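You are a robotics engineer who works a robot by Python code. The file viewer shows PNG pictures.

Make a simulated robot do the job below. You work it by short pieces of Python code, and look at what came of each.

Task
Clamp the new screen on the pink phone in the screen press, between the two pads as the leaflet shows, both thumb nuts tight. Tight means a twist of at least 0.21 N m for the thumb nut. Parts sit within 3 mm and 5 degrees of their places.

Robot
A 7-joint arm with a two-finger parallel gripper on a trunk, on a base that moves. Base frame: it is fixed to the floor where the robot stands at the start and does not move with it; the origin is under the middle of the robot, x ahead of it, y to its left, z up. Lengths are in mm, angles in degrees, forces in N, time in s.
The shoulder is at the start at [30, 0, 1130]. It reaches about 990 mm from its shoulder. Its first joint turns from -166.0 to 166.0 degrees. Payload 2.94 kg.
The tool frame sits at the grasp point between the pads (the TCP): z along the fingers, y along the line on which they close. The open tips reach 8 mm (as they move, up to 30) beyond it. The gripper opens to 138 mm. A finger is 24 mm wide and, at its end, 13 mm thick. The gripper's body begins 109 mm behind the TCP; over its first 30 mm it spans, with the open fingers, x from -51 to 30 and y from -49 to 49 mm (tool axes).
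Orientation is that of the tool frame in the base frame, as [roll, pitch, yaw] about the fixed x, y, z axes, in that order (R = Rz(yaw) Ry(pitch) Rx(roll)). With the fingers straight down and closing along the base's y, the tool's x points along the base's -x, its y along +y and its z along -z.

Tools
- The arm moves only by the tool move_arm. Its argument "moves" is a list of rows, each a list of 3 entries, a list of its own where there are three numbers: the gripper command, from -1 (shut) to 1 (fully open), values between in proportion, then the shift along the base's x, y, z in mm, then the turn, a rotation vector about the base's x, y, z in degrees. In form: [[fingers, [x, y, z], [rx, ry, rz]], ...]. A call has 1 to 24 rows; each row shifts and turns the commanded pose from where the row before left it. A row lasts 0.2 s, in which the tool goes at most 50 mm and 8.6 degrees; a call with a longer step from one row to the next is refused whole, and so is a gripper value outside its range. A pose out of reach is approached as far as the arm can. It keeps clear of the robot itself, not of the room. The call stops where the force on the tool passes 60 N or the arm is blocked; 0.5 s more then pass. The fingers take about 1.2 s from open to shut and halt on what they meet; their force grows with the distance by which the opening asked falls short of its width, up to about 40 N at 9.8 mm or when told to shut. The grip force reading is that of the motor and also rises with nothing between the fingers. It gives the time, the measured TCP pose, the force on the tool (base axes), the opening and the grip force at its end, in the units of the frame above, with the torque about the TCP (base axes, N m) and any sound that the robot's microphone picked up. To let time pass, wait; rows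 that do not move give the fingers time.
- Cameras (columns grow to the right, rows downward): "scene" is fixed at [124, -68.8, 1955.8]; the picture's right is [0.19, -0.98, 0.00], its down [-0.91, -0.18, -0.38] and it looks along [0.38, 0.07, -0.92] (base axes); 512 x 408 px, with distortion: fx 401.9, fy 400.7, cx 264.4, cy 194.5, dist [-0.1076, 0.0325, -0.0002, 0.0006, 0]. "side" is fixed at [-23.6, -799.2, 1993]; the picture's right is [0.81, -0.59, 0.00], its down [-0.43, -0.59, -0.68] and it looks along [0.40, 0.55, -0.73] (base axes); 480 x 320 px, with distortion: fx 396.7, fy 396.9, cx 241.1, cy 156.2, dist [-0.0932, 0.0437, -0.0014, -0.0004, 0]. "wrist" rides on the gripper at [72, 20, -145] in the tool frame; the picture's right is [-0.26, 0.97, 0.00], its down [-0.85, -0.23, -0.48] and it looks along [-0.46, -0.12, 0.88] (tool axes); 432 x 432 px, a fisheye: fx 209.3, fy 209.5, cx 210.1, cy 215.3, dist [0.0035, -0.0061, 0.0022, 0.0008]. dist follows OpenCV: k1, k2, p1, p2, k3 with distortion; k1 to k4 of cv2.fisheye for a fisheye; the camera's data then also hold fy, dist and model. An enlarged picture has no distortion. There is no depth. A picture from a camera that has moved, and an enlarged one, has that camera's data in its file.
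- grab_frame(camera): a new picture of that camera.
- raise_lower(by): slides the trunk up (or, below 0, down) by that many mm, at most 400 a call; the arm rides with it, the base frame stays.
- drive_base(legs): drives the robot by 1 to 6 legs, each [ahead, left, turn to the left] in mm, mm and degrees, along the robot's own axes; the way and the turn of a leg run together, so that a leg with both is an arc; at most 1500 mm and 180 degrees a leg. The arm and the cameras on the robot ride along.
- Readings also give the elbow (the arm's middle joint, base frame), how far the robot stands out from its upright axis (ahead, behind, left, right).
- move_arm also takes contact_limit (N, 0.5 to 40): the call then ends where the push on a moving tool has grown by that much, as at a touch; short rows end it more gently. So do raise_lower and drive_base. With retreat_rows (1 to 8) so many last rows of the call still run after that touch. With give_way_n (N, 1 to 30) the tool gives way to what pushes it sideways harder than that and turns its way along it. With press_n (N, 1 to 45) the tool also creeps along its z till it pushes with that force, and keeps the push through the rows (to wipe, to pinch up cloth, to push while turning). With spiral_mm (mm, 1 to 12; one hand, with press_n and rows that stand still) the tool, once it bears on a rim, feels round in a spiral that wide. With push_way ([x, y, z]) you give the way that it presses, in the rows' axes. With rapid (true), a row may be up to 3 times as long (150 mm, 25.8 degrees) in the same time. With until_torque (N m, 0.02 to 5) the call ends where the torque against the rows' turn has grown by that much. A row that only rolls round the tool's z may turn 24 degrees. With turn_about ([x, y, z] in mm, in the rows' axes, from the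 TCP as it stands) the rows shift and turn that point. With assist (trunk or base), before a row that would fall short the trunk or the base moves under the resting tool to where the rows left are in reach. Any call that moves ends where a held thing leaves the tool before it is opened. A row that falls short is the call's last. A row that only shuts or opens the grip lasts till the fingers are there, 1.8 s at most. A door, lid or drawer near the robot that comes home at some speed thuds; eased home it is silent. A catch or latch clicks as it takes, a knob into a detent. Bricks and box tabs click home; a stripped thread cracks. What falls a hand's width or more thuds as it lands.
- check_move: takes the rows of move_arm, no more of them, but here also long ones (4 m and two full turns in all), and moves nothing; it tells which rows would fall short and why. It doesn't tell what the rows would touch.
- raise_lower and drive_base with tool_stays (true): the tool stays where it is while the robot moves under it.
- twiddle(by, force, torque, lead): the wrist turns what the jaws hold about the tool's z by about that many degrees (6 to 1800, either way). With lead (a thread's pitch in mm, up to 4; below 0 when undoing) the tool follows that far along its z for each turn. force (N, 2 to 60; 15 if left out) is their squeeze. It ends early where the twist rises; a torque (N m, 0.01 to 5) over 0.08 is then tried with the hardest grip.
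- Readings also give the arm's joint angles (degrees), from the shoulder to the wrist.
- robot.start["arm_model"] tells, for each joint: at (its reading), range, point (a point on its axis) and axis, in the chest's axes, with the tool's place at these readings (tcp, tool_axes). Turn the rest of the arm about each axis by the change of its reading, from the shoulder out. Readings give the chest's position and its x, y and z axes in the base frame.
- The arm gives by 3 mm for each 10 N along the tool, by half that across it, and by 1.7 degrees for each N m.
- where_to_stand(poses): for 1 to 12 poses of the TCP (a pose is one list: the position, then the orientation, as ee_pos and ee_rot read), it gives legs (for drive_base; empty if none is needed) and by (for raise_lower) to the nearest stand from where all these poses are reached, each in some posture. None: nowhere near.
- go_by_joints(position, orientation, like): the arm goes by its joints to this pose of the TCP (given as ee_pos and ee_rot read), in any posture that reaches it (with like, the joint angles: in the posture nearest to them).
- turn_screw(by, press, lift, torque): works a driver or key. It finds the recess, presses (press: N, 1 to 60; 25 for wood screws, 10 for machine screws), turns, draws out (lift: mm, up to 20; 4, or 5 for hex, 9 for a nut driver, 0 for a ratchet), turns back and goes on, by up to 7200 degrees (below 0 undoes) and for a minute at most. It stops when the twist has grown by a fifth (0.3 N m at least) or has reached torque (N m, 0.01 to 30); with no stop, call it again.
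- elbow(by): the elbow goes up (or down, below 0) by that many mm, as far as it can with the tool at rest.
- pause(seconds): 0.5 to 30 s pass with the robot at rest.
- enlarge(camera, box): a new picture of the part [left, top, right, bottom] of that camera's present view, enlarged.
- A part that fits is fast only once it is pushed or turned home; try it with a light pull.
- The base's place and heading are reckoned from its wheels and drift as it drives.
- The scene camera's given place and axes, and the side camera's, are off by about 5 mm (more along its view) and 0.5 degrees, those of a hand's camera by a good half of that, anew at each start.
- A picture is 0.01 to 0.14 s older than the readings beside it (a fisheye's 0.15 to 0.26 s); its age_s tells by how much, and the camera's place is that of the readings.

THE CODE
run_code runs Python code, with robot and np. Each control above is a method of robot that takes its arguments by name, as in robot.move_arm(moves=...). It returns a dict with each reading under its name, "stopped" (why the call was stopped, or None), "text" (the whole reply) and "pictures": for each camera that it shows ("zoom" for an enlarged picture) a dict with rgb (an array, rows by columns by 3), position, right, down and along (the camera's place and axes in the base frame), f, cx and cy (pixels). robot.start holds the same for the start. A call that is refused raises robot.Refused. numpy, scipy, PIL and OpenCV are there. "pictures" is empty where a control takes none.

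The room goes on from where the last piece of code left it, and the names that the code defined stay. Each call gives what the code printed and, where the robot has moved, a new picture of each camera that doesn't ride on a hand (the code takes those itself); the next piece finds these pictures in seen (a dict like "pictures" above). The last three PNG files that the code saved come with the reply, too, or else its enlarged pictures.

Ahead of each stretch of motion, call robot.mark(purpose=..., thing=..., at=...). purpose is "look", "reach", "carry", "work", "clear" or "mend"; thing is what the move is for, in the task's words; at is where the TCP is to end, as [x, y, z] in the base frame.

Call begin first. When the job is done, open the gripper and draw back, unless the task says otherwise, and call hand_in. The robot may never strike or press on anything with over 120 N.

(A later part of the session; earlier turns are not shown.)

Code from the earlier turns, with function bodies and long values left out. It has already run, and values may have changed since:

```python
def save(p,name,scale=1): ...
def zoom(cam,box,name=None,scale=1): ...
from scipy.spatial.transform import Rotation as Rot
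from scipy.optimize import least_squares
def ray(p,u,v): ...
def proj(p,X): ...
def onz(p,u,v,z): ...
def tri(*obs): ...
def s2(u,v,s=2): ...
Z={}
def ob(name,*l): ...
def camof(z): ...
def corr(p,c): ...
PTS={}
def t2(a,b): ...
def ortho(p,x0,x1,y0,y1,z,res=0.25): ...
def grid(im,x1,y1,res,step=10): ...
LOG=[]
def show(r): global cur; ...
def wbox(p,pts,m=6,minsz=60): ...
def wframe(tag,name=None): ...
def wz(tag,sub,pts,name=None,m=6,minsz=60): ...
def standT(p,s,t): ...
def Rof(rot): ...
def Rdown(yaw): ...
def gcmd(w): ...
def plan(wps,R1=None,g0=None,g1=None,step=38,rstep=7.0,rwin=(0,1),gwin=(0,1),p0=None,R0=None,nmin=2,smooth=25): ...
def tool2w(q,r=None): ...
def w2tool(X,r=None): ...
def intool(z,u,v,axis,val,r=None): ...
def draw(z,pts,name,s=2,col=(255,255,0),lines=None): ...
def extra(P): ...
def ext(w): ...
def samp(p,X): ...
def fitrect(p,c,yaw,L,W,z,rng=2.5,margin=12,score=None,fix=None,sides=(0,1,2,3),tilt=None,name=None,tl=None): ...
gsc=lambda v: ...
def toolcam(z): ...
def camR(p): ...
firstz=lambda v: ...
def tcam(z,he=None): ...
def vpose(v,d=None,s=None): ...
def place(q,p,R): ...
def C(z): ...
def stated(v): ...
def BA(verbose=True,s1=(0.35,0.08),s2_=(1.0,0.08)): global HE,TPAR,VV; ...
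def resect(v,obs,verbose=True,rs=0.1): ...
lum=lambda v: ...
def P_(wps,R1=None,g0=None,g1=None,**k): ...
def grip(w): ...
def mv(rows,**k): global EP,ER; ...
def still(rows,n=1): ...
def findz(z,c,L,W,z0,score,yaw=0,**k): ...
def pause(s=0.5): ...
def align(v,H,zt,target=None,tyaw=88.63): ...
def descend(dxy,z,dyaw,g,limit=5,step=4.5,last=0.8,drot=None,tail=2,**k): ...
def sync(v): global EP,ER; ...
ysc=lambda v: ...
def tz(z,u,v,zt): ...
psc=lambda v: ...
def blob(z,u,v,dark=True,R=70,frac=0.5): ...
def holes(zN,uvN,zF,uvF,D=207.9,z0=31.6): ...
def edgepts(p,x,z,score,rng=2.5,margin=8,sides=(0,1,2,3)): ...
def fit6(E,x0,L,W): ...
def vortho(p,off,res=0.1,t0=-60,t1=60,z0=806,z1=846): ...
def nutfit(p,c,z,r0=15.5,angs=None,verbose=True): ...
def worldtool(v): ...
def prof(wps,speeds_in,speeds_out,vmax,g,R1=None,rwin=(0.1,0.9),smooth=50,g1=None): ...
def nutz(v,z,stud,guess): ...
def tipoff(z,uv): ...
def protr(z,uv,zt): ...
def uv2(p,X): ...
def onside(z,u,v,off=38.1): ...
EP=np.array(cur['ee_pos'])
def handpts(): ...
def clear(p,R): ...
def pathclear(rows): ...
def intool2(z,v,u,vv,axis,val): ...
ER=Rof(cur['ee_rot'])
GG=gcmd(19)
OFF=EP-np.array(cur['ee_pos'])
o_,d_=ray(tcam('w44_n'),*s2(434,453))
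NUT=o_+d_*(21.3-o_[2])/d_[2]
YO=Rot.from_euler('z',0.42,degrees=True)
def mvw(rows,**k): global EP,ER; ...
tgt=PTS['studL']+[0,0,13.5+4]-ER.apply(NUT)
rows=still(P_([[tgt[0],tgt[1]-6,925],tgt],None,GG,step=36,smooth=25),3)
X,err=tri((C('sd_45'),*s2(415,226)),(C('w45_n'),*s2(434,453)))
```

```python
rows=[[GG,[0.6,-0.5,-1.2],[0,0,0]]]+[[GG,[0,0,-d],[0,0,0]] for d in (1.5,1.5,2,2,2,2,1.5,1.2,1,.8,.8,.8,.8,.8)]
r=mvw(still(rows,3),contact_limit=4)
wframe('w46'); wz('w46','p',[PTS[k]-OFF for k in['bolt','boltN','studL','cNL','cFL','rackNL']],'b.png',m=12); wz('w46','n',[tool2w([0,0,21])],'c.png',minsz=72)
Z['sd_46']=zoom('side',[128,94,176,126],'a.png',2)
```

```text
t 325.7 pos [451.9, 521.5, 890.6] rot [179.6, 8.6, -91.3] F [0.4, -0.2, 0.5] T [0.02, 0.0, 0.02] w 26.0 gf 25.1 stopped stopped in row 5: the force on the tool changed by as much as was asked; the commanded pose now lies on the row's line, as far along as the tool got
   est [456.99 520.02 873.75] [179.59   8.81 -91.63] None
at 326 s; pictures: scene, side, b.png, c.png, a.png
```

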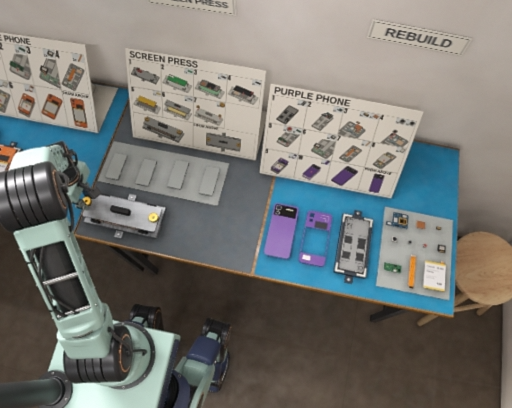

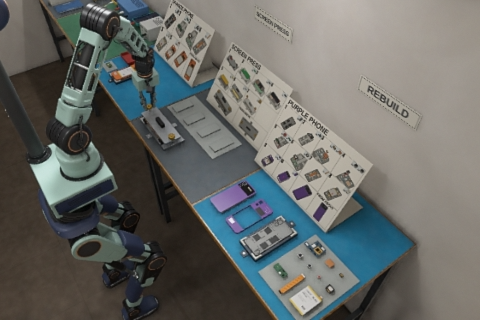

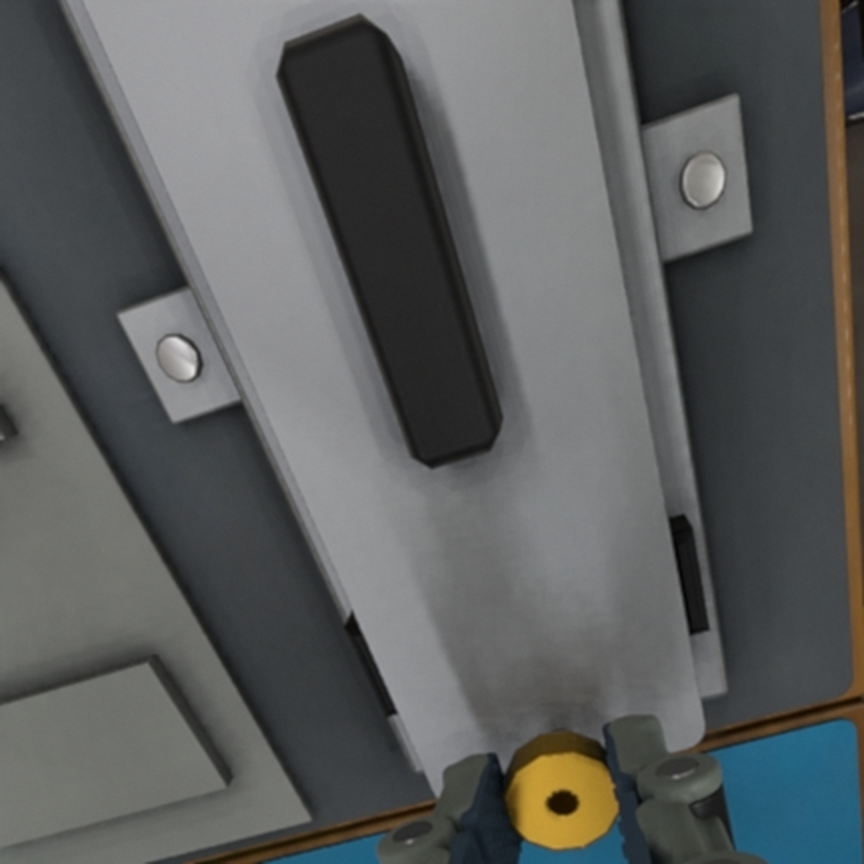

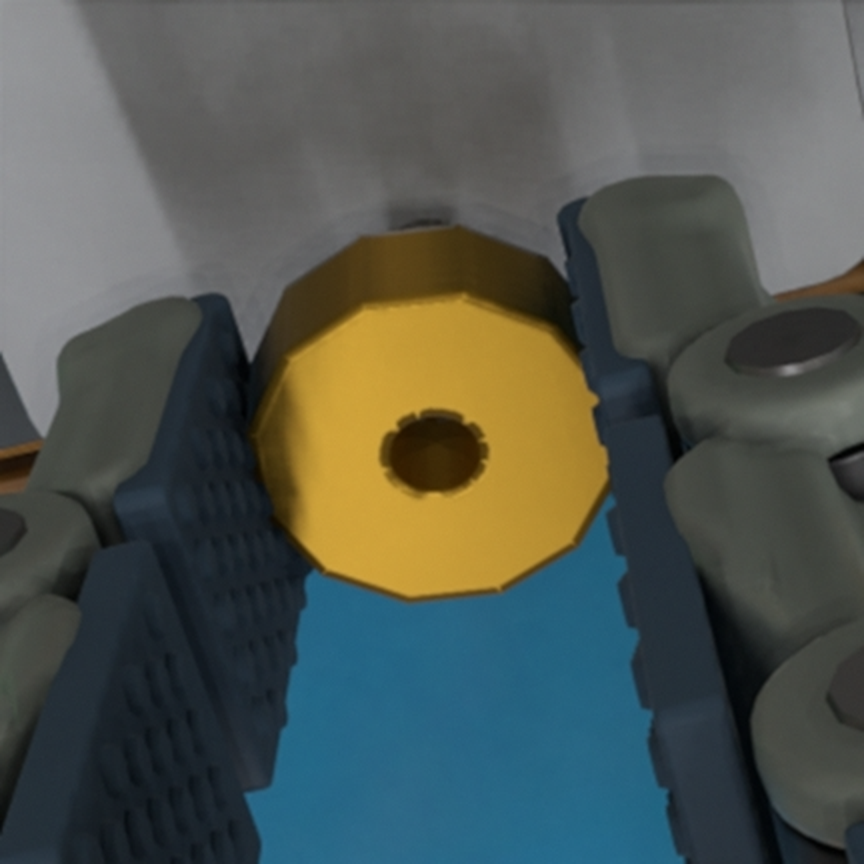

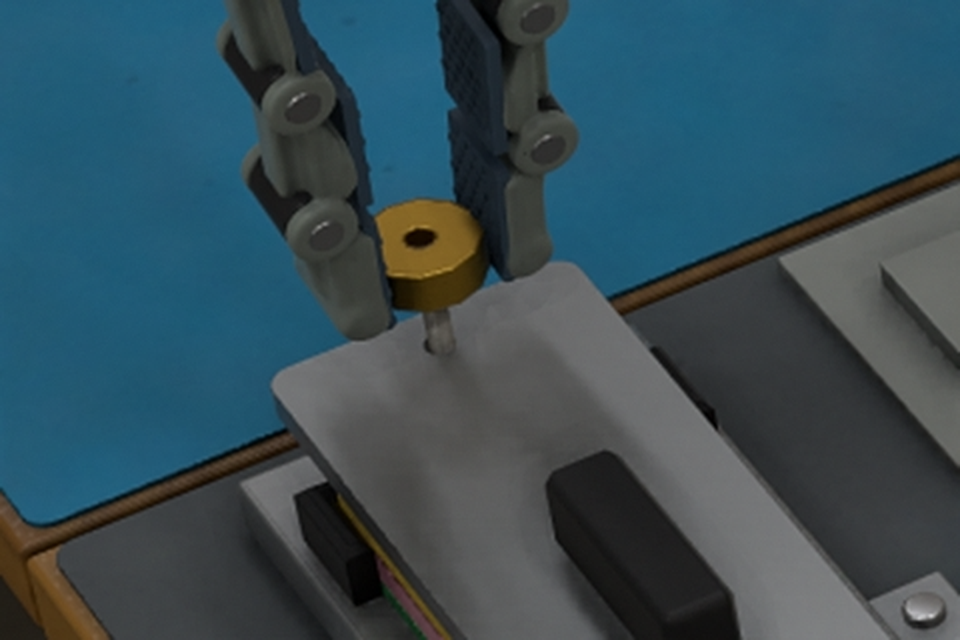

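```python
resect('w46',[('w46_p','boltN',703,180),('w46_p','bolt',178,358),('w46_p','cNL',727,694),('w46_p','cFL',418,772),('w46_p','rackNL',312,821)],rs=0.3)
sync('w46'); print(ER.as_euler('xyz',degrees=True))
X,err=tri((C('sd_46'),*s2(420,237)),(C('w46_n'),*s2(434,453))); print(X,err,ER.inv().apply(X-EP))
print('by hand',EP+ER.apply(NUT),'stud',PTS['studL'])
# re-measure the left stud's tip from the many hand pictures taken near it
print(tri((C('w4_L'),*s2(411,720)),(C('w8_L') if False else C('w11_L'),*s2(421,713)),(C('w15_L'),*s2(423,711)),(C('w2_p'),*s2(749,219)),(C('w36_p'),*s2(352,91)),(C('w44_p'),*s2(572,795))))
print(tri((C('sd_44'),*s2(70,46)),(C('sc_40'),*s2(50,179))),tri((C('sd_44'),*s2(511,582)),(C('sc_44'),*s2(618,474))),PTS['studR'])
# tilt of the nut: vertices of its top face in the hand picture
V=np.array([(366,305),(464,295),(549,324),(600,402),(578,546),(500,590),(410,599),(323,571),(254,435),(288,355)],float); kk=np.array([0,1,2,3,5,6,7,8,10,11])
def resn(x):
    Rn=Rot.from_rotvec(np.radians([x[3],x[4],0])); a=np.radians(x[5]+30*kk)
    Q=x[:3]+Rn.apply(np.c_[13.9*np.cos(a),13.9*np.sin(a),0*a]); return ((proj(tcam('w46_n'),Q)+.5)*2-.5-V).ravel()
s=least_squares(resn,[-1.3,0,21.3,0,8,-5],loss='soft_l1'); print(s.x,np.round(s.fun))
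print('nut axis in world',np.degrees(ER.apply(Rot.from_rotvec(np.radians([s.x[3],s.x[4],0])).apply([0,0,1]))[:2]))
```

```text
w46 offset [ 4.48 -2.3   0.21  0.11 -0.08 -0.36] pose [456.38 519.2  890.81] stated [-0.49  0.2   1.    0.1  -0.2   0.09] res [ 0.4 -0.2  0.5  0.2 -0.3 -0.5 -1.2  0.5  0.   0.1]
[179.68   8.71 -91.65]
[456.27 522.75 871.44] [0.02114811266925711, 0.021148112669401174] [-0.57  0.1  19.68]
by hand [456.53 523.71 869.95] stud [457.08 524.51 856.48]
(array([457.18, 524.48, 856.4 ]), [0.16848539311441002, 0.12507557029337402, 0.08044513417065204, 0.039196368251600125, 0.0550433825848877, 0.3973589168305074])
(array([457.65, 525.75, 854.67]), [0.08069973181829486, 0.08069973181825207]) (array([451.99, 316.88, 855.45]), [0.21042648775362308, 0.21042648775362421]) [452.11 316.69 856.39]
[-3.32 -0.67 25.56 -0.58  6.68 -6.58] [-1.  0. -2. -0.  2.  4.  6. -7. -4. -0. -1.  1. -0.  1.  3. -0. -0. -3.  0.  1.]
nut axis in world [-0.84  2.06]
at 326 s; pictures: none, as the robot has not moved
```

```python
rows=[[GG,[0.4,0.5,0.6],[0,0,0]],[GG,[0.45,0.6,0],[0,0,0]],[GG,[0,0,0],[0,0,0]]]+[[GG,[0,0,-d],[0,0,0]] for d in (1,1,1.3,1.5,1.8,2,1.8,1.5,1.2,1,.8,.8,.8,.8)]
r=mvw(still(rows,3),contact_limit=4)
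wframe('w47'); wz('w47','p',[PTS[k]-OFF for k in['bolt','boltN','studL','cNL','cFL','rackNL']],'b.png',m=12); wz('w47','n',[tool2w([0,0,21])],'c.png',minsz=72)
Z['sd_47']=zoom('side',[128,94,176,126],'a.png',2)
```

```text
t 329.2 pos [451.8, 524.6, 876.7] rot [179.6, 8.6, -91.3] F [-0.8, -0.4, 0.0] T [-0.01, 0.03, 0.05] w 26.0 gf 25.2 stopped stopped in row 15: the force on the tool changed by as much as was asked; the commanded pose now lies on the row's line, as far along as the tool got
   est [457.23 520.3  874.11] [179.68   8.71 -91.65] None
at 329 s; pictures: scene, side, b.png, c.png, a.png
```

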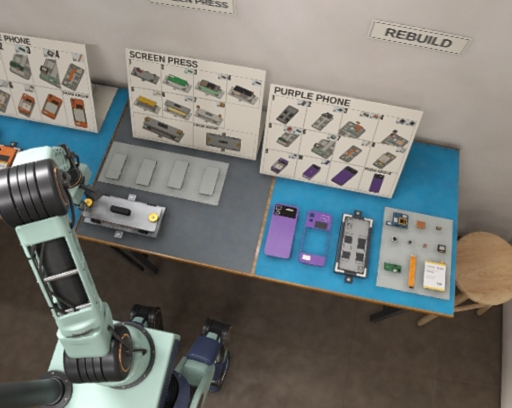

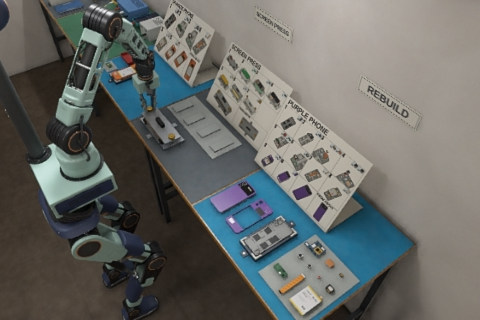

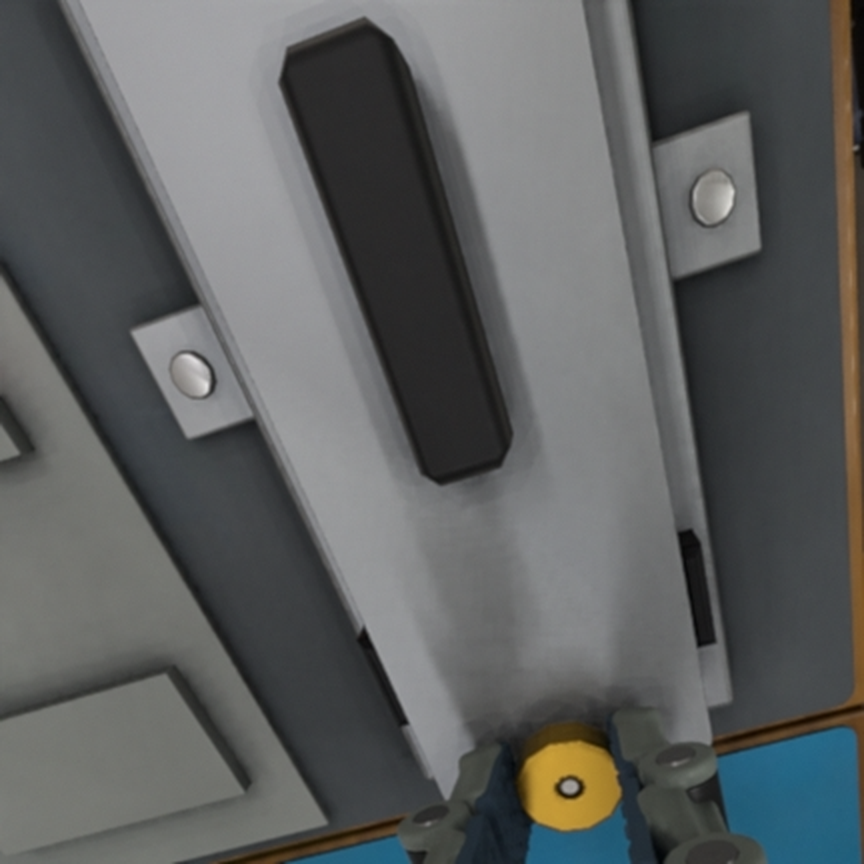

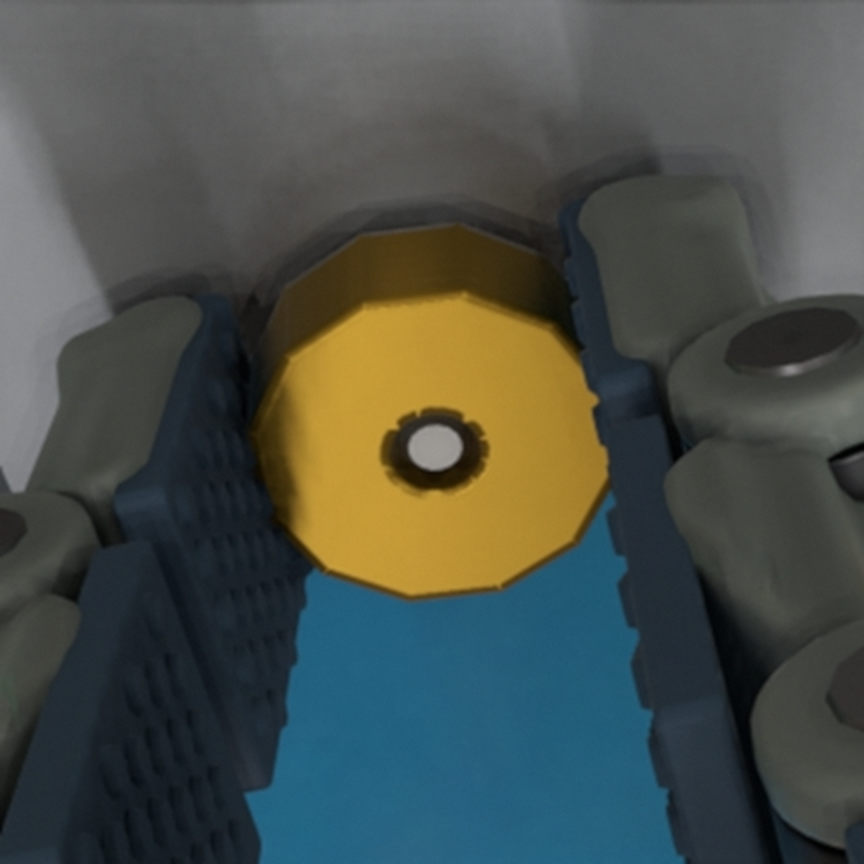

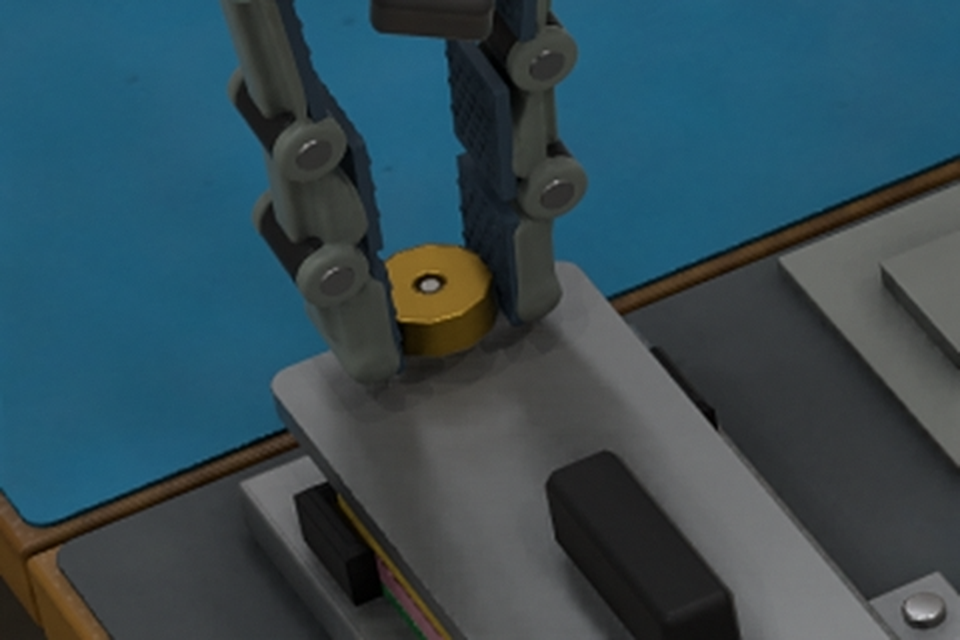

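```python
resect('w47',[('w47_p','boltN',713,197),('w47_p','bolt',192,374),('w47_p','cNL',733,703),('w47_p','cFL',429,778),('w47_p','rackNL',329,824),('w47_n','studL',435,447)],rs=0.3)
sync('w47')
robot.mark(purpose='work',thing='thumb nut',at=[452,527,873])
tgt=PTS['studL']+[0,0,20.6]; R1=Rdown(ER.as_euler('xyz',degrees=True)[2])
d=tgt-EP; rv=np.degrees((R1*ER.inv()).as_rotvec()); print(d,rv)
g=gcmd(36)
r=mvw([[g,[0,0,0],[0,0,0]]]+[[g,list(d*f),list(rv*f)] for f in(0.25,0.5,0.25)]+[[g,[0,0,0],[0,0,0]]]*3)
wframe('w48'); wz('w48','n',[tool2w([0,0,20])],'c.png',minsz=72)
wz('w48','p',[PTS[k]-OFF for k in['bolt','boltN','studL','cNL','cFL','rackNL']],'b.png',m=12)
```

```text
w47 offset [ 5.45 -3.79  0.17  0.06  0.01 -0.31] pose [457.25 520.81 876.87] stated [ 0.18 -0.19  0.27  0.08 -0.2   0.23] res [ 0.5 -0.2  0.4  0.3 -0.6 -0.6 -0.1  0.5 -0.2  0.1 -0.1  0. ]
[-0.17  3.7   0.21] [-8.66 -0.17 -0.03]
t 330.9 pos [453.1, 527.0, 876.7] rot [-179.7, 0.2, -91.1] F [0.1, -0.6, 1.0] T [-0.03, -0.01, -0.01] w 36.4 gf 0.0 stopped None
   est [457.08 524.51 877.08] [-180.      0.    -91.61] [0.17, 0.11, 0.0]
at 331 s; pictures: scene, side, c.png, b.png
```

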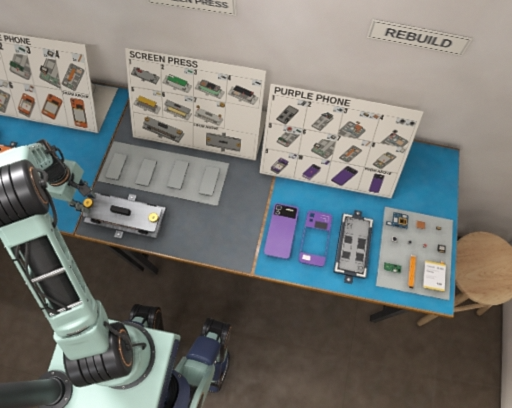

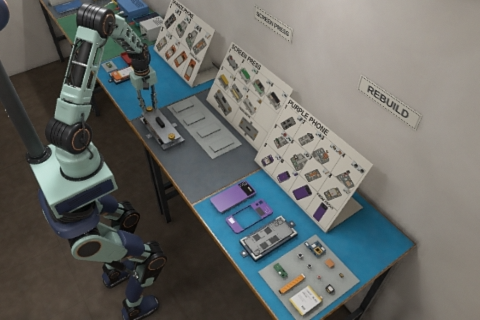

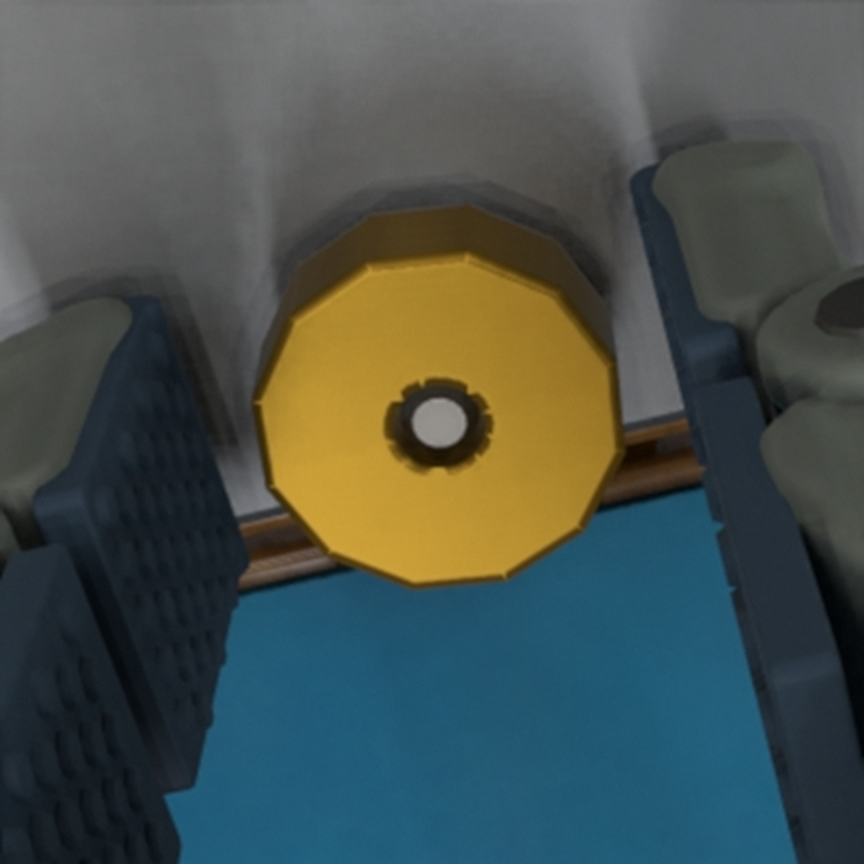

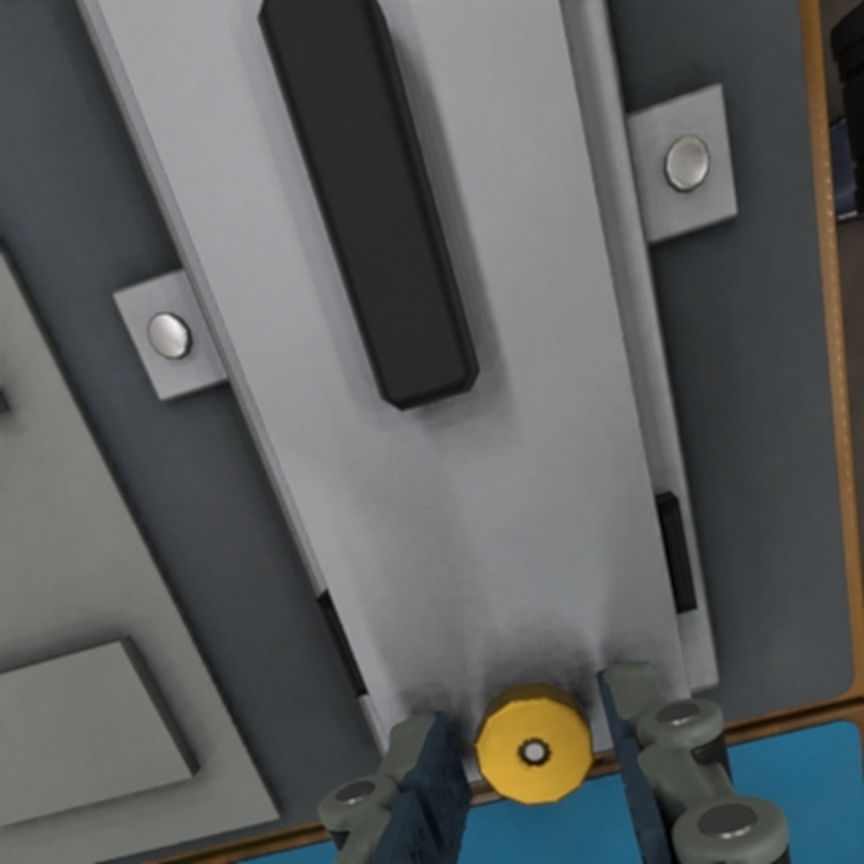

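```python
h,t,x=protr('w48_n',(439,422),20.4)
assert np.hypot(t[0],t[1])<1.2
r=show(robot.twiddle(by=1080,lead=1.0,force=15,torque=0.3)); print(r['text'])
wframe('w49'); wz('w49','n',[tool2w([0,0,20])],'c.png',minsz=72)
```

```text
tip [ 0.44  0.66 20.4 ] nut [ 0.19  0.62 13.01  8.16] tip over nut top -0.54 sideways 0.03
t 386.5 pos [452.3, 526.8, 873.5] rot [-179.5, 0.3, 88.0] F [-0.1, -0.3, 0.1] T [0.02, -0.02, -0.03] w 39.3 gf 0.1 stopped None
time_s: 386.5
ee_pos: [452.3, 526.8, 873.5]
ee_rot: [-179.5, 0.3, 88.0]
wrist_force: [-0.1, -0.3, 0.1]
mean force: [-0.11, -0.18, 0.04]
wrist_torque: [0.02, -0.02, -0.03]
grip_width: 39.3
grip_force: 0.1
joint angles: [-55.1, 37.6, -24.0, 107.6, 22.7, 40.1, 110.2]
elbow: [224.2, 440.4, 1395.5]
trunk travel left (down, up): [-350.0, 104.0]
robot x, y, heading: [42.3, 246.1, 0.6]
stands out: [463.0, 283.0, 376.0, 283.0]
chest position: [42.9, 245.4, 1129.0]
chest axes: [[1.0, 0.0062, 0.0], [-0.0062, 1.0, 0.0], [0.0, 0.0, 1.0]]
fingers rolled: 1080.0
strokes: 7
at 387 s; pictures: scene, side, c.png
```

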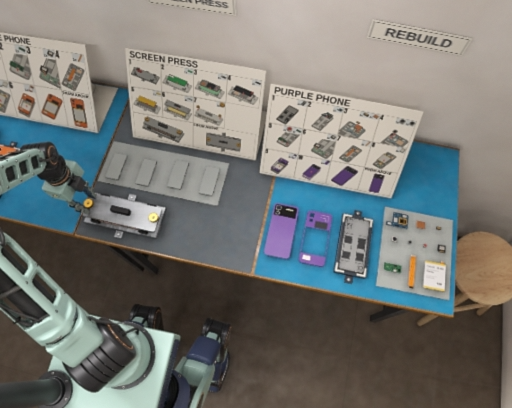

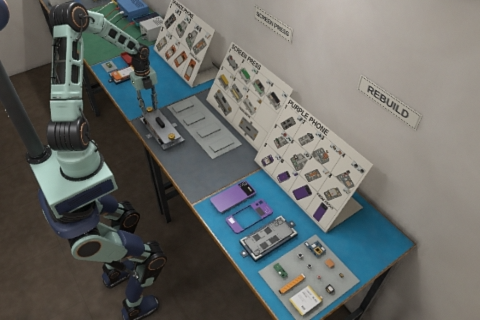

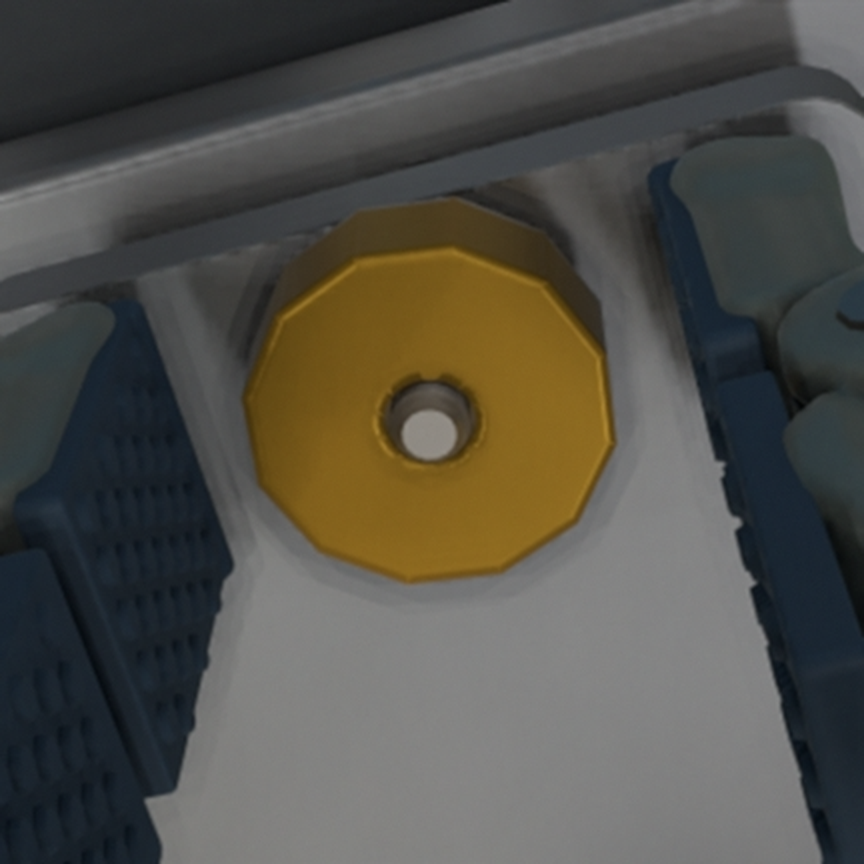

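```python
h,t,x=protr('w49_n',(429,434),17.5)
r=show(robot.twiddle(by=720,lead=1.0,force=15,torque=0.3)); print(r['text'])
wframe('w50'); wz('w50','n',[tool2w([0,0,20])],'c.png',minsz=72)
Z['sd_50']=zoom('side',[128,98,206,150],'a.png',2)
Z['sc_50']=zoom('scene',[76,182,171,258],'b.png',2)
```

```text
tip [ 0.98  0.09 17.5 ] nut [ 2.05  0.34 13.05  7.2 ] tip over nut top 2.30 sideways -0.08
t 429.6 pos [451.3, 527.2, 873.0] rot [-179.7, -0.3, 130.2] F [-0.5, 0.9, 0.9] T [0.01, 0.0, 0.0] w 39.5 gf 0.0 stopped the twist at the wrist rose to the torque asked for
time_s: 429.6
ee_pos: [451.3, 527.2, 873.0]
ee_rot: [-179.7, -0.3, 130.2]
wrist_force: [-0.5, 0.9, 0.9]
mean force: [-0.05, -0.17, -0.15]
wrist_torque: [0.01, 0.0, 0.0]
grip_width: 39.5
grip_force: 0.0
joint angles: [-45.9, 36.0, -12.4, 107.6, 12.3, 38.2, 76.1]
elbow: [241.4, 411.6, 1403.9]
trunk travel left (down, up): [-350.0, 104.0]
robot x, y, heading: [42.3, 246.1, 0.6]
stands out: [468.0, 283.0, 370.0, 283.0]
chest position: [42.9, 245.4, 1129.0]
chest axes: [[1.0, 0.0062, 0.0], [-0.0062, 1.0, 0.0], [0.0, 0.0, 1.0]]
fingers rolled: 486.0
strokes: 5
stopped: the twist at the wrist rose to the torque asked for
at 430 s; pictures: scene, side, c.png, a.png, b.png
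```

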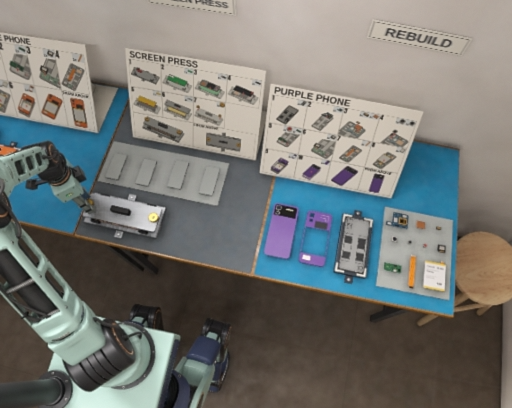

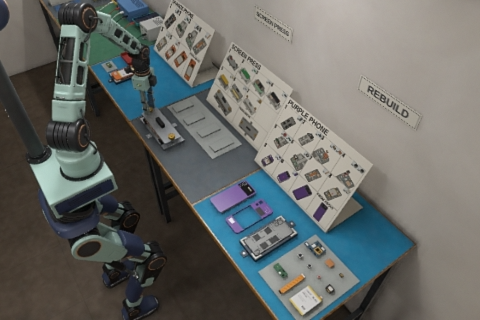

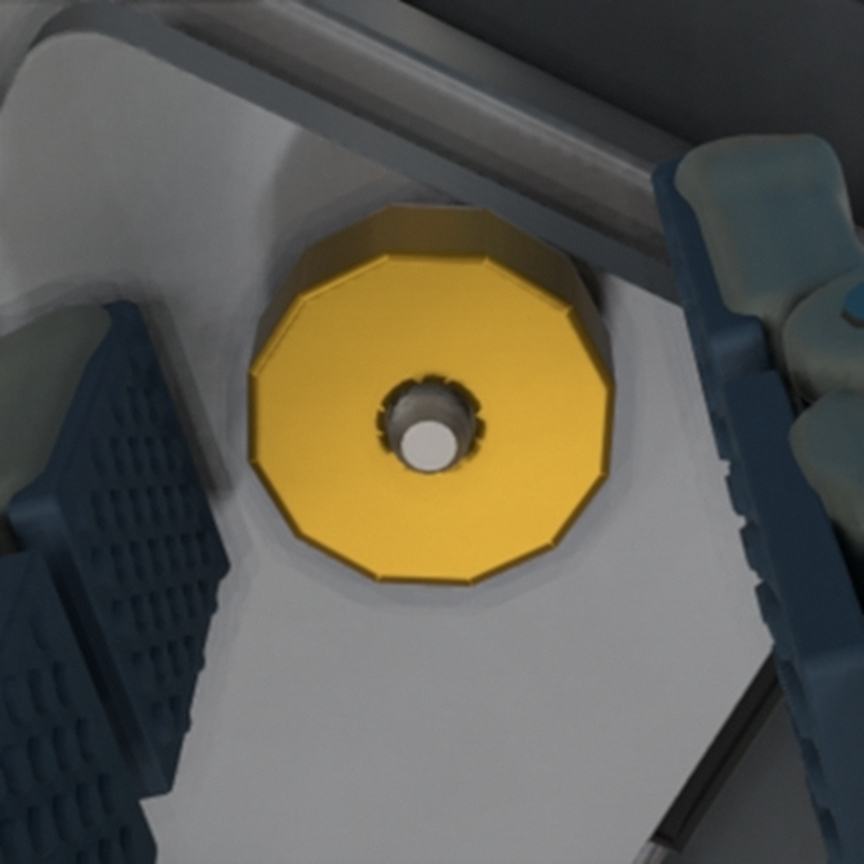

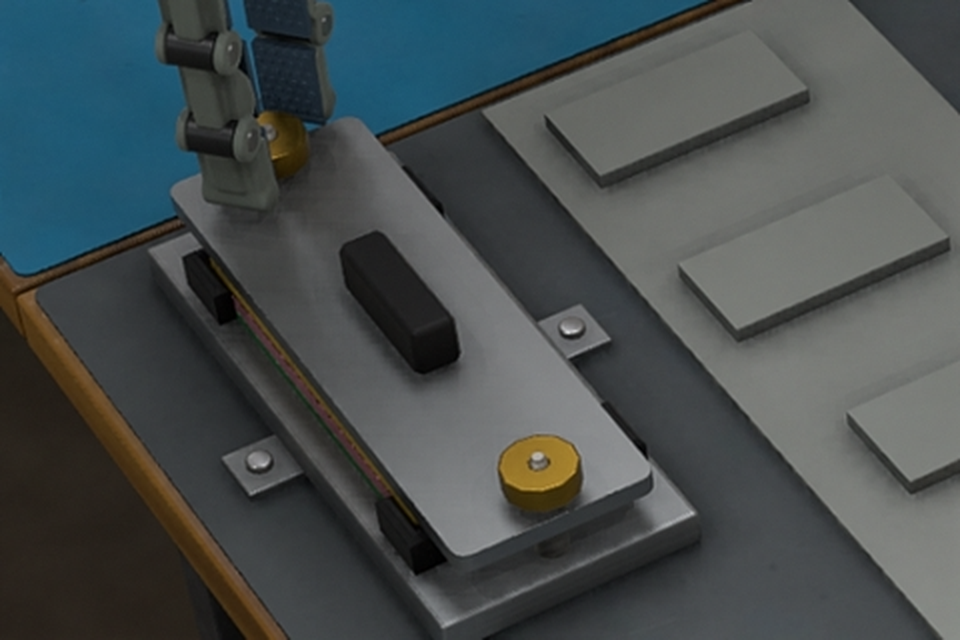

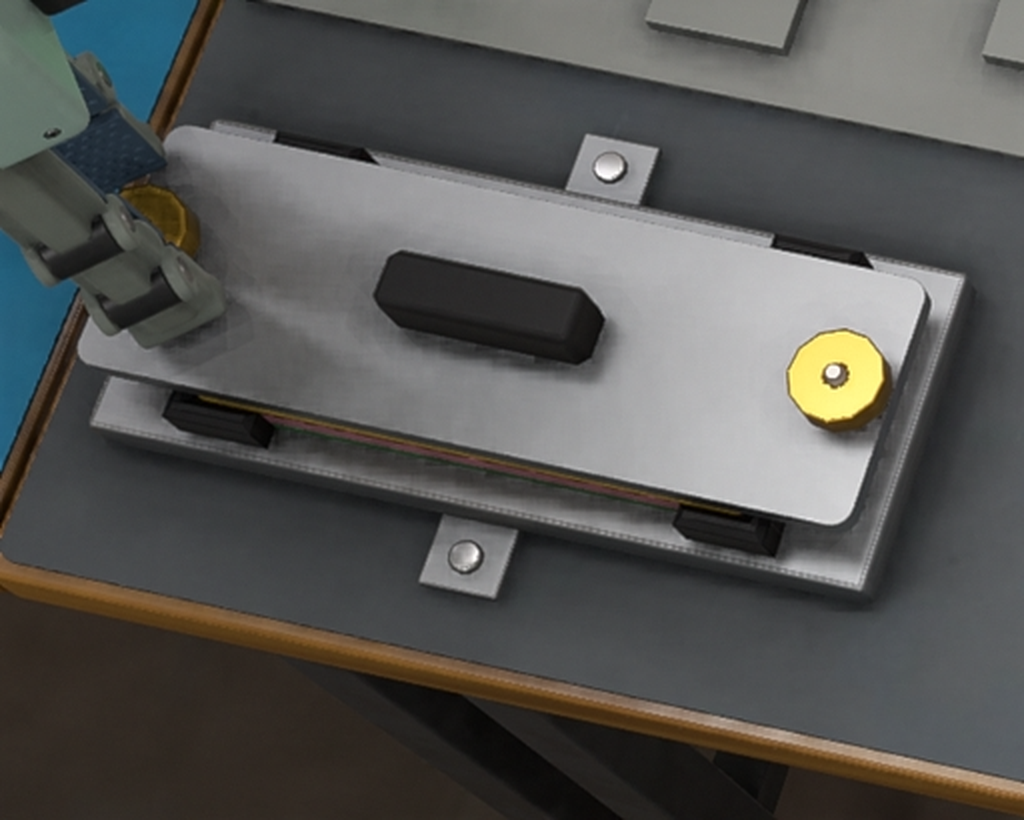

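```python
for l in LOG[-8:]: print(l['time_s'],l['ee_pos'],l['ee_rot'],l['grip_width'],l.get('mean force'),l['stopped'])
EP=np.array([457.08,524.51,873.3]); ER=Rdown(130.2)
g=gcmd(39.5)
rows=P_([[457.08,524.51,915],[452.11,316.69,915],[452.11,316.69,873.5]],None,g,g,step=30)
for r_ in rows: print(np.round(r_[0],3),np.round(r_[1],1),np.round(r_[2],1))
print(robot.check_move(moves=[[a,[float(v) for v in YO.apply(d)],[float(v) for v in YO.apply(w)]] for a,d,w in rows])['text'])
zoom('scene',[76,182,171,258],'a.png',2); zoom('side',[128,98,206,150],'b.png',2)
```

```text
315.7 [508.9, -332.5, 933.9] [179.7, 8.6, -91.3] 26.0 None None
321.9 [452.9, 333.0, 933.8] [179.6, 8.6, -91.3] 26.0 None None
324.2 [450.9, 522.7, 893.7] [179.6, 8.6, -91.3] 26.0 [0.09, -0.04, -0.26] None
325.7 [451.9, 521.5, 890.6] [179.6, 8.6, -91.3] 26.0 None stopped in row 5: the force on the tool changed by as much as was asked; the commanded pose now lies on the row's line, as far along as the tool got
329.2 [451.8, 524.6, 876.7] [179.6, 8.6, -91.3] 26.0 None stopped in row 15: the force on the tool changed by as much as was asked; the commanded pose now lies on the row's line, as far along as the tool got
330.9 [453.1, 527.0, 876.7] [-179.7, 0.2, -91.1] 36.4 [0.17, 0.11, 0.0] None
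386.5 [452.3, 526.8, 873.5] [-179.5, 0.3, 88.0] 39.3 [-0.11, -0.18, 0.04] None
429.6 [451.3, 527.2, 873.0] [-179.7, -0.3, 130.2] 39.5 [-0.05, -0.17, -0.15] the twist at the wrist rose to the torque asked for
-0.428 [0.  0.  4.3] [0. 0. 0.]
-0.428 [-0.  -0.  12.9] [0. 0. 0.]
-0.428 [-0.2 -7.5 19.4] [0. 0. 0.]
-0.428 [ -0.6 -26.5   5.1] [0. 0. 0.]
-0.428 [ -0.7 -27.9   0. ] [0. 0. 0.]
-0.428 [ -0.7 -27.9   0. ] [0. 0. 0.]
-0.428 [ -0.7 -27.9   0. ] [0. 0. 0.]
-0.428 [ -0.7 -27.9   0. ] [0. 0. 0.]
-0.428 [ -0.7 -27.9   0. ] [0. 0. 0.]
-0.428 [ -0.6 -26.6  -5. ] [0. 0. 0.]
-0.428 [ -0.2  -7.6 -19.3] [0. 0. 0.]
-0.428 [ -0.   -0.  -12.9] [0. 0. 0.]
-0.428 [ 0.   0.  -4.3] [0. 0. 0.]
every row is in reach
at 430 s; pictures: scene, side, a.png, b.png
```

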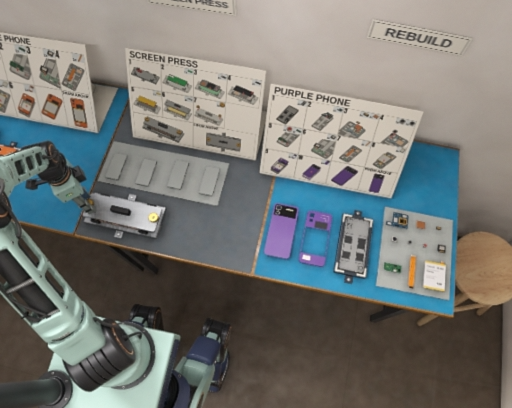

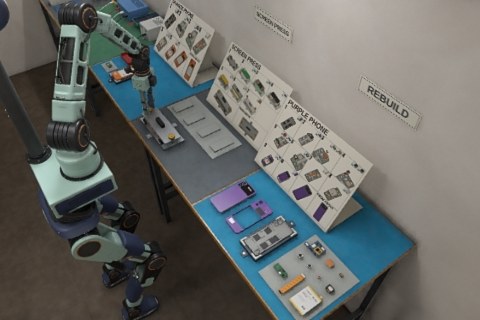

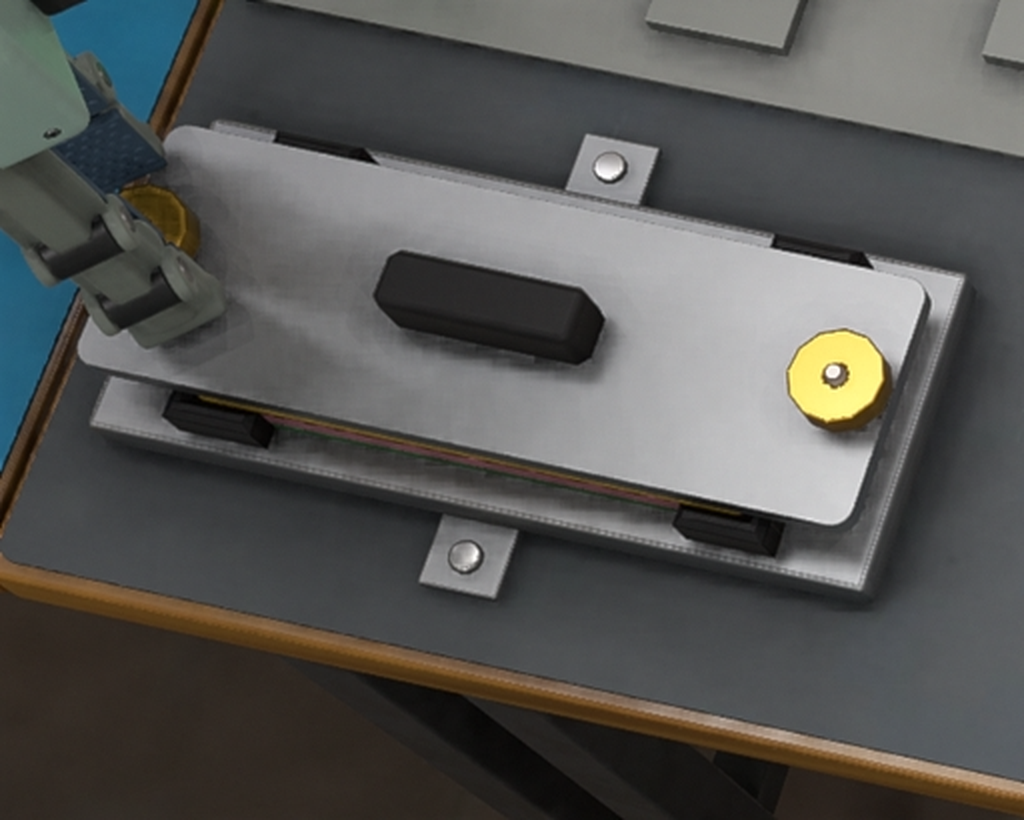

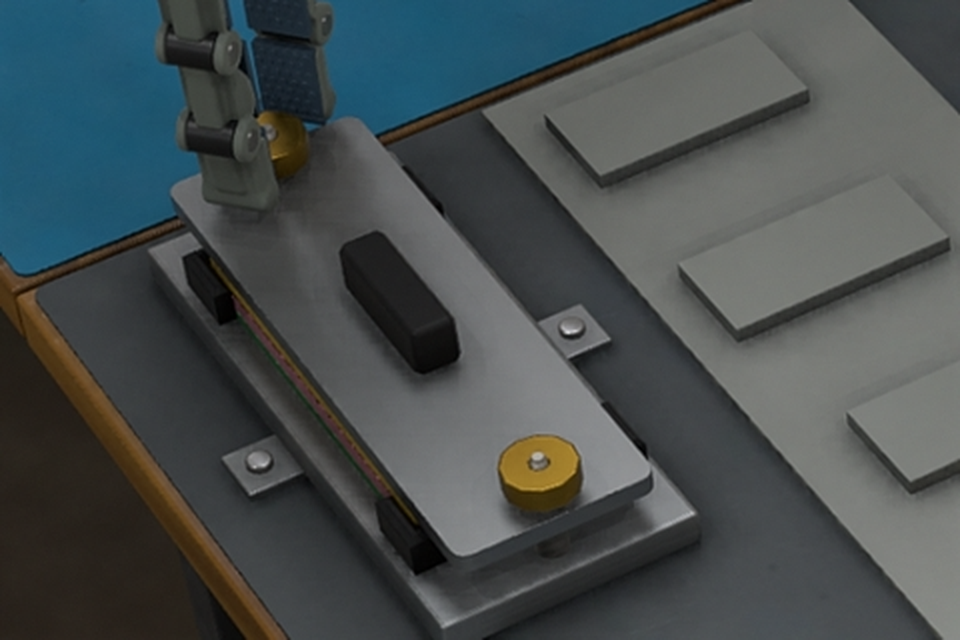

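```python
robot.mark(purpose="reach",thing="right thumb nut",at=[447.5,318.8,873.3])
rows=P_([[457.08,524.51,918],[452.11,316.69,918],[452.11,316.69,873.5]],None,g,g,step=30)
mvw(still(rows,3))
wframe('w51'); wz('w51','n',[tool2w([0,0,20])],'c.png',minsz=72)
```

```text
t 432.9 pos [448.2, 319.1, 872.7] rot [-179.7, -0.3, 130.2] F [0.2, -0.2, 0.7] T [0.02, -0.02, 0.0] w 39.5 gf 0.1 stopped None
   est [452.11 316.69 873.5 ] [180.   -0.  130.2] [0.1, -0.19, -0.34]
at 433 s; pictures: scene, side, c.png
```

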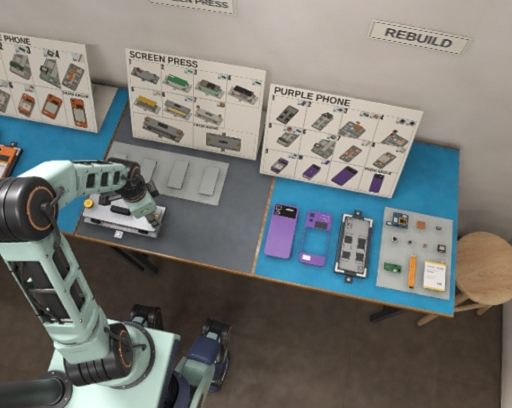

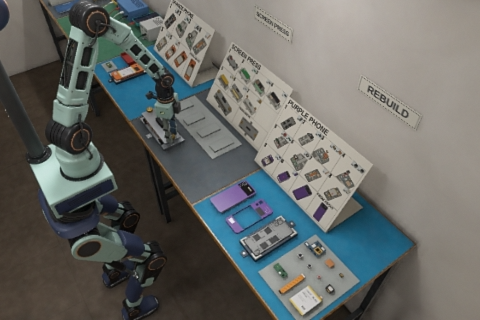

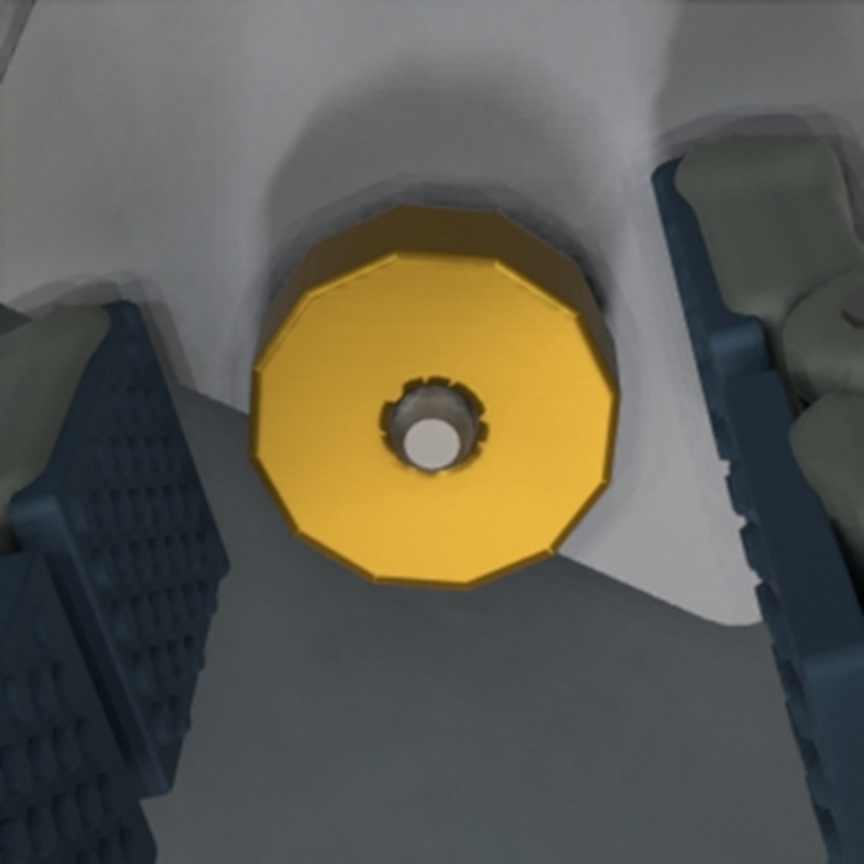

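```python
print(protr(Z['w51_n'],(432,444),17))
print(protr(Z['w50_n'],(430,440),17) if 'w50_n' in Z else [k for k in Z if k.startswith('w50')])
zoom('scene',[76,182,171,258],'a.png',2); zoom('side',[128,98,206,150],'b.png',2)
```

```text
Traceback (most recent call last):
  File "code108", line 1, in <module>
    print(protr(Z['w51_n'],(432,444),17))
          ~~~~~^^^^^^^^^^^^^^^^^^^^^^^^^
  File "code81", line 6, in protr
    u,v=tipoff(z,uv); cam=tcam(z)['position']; t=tz(z,u,v,zt)
        ~~~~~~^^^^^^
  File "code81", line 3, in tipoff
    b=blob(z,*uv,dark=False,R=60,frac=0.6); return b[:2]
  File "code54", line 4, in blob
    im=Z[z]['rgb'].astype(float).mean(2); u,v=s2(u,v); u=int(u);v=int(v);R=R//2
       ~^^^
TypeError: unhashable type: 'dict'
at 433 s; pictures: none, as the robot has not moved
```

```python
print(protr('w51_n',(432,444),17))
print([k for k in Z if k.startswith('w50')])
try: print(protr('w50_n',(430,440),17))
except Exception as e: print(e)
zoom('scene',[76,182,171,258],'a.png',2); zoom('side',[128,98,206,150],'b.png',2)
```

```text
tip [ 0.46  0.17 17.  ] nut [  2.05   0.59  12.88 -10.83] tip over nut top 3.41 sideways -0.06
(np.float64(3.413512894947757), array([ 0.46,  0.17, 17.  ]), array([  2.05,   0.59,  12.88, -10.83]))
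['w50_all', 'w50_n']
tip [ 0.35 -0.11 17.  ] nut [  2.16   0.41  12.77 -12.88] tip over nut top 3.90 sideways -0.03
(np.float64(3.898772985438258), array([ 0.35, -0.11, 17.  ]), array([  2.16,   0.41,  12.77, -12.88]))
at 433 s; pictures: a.png, b.png
```

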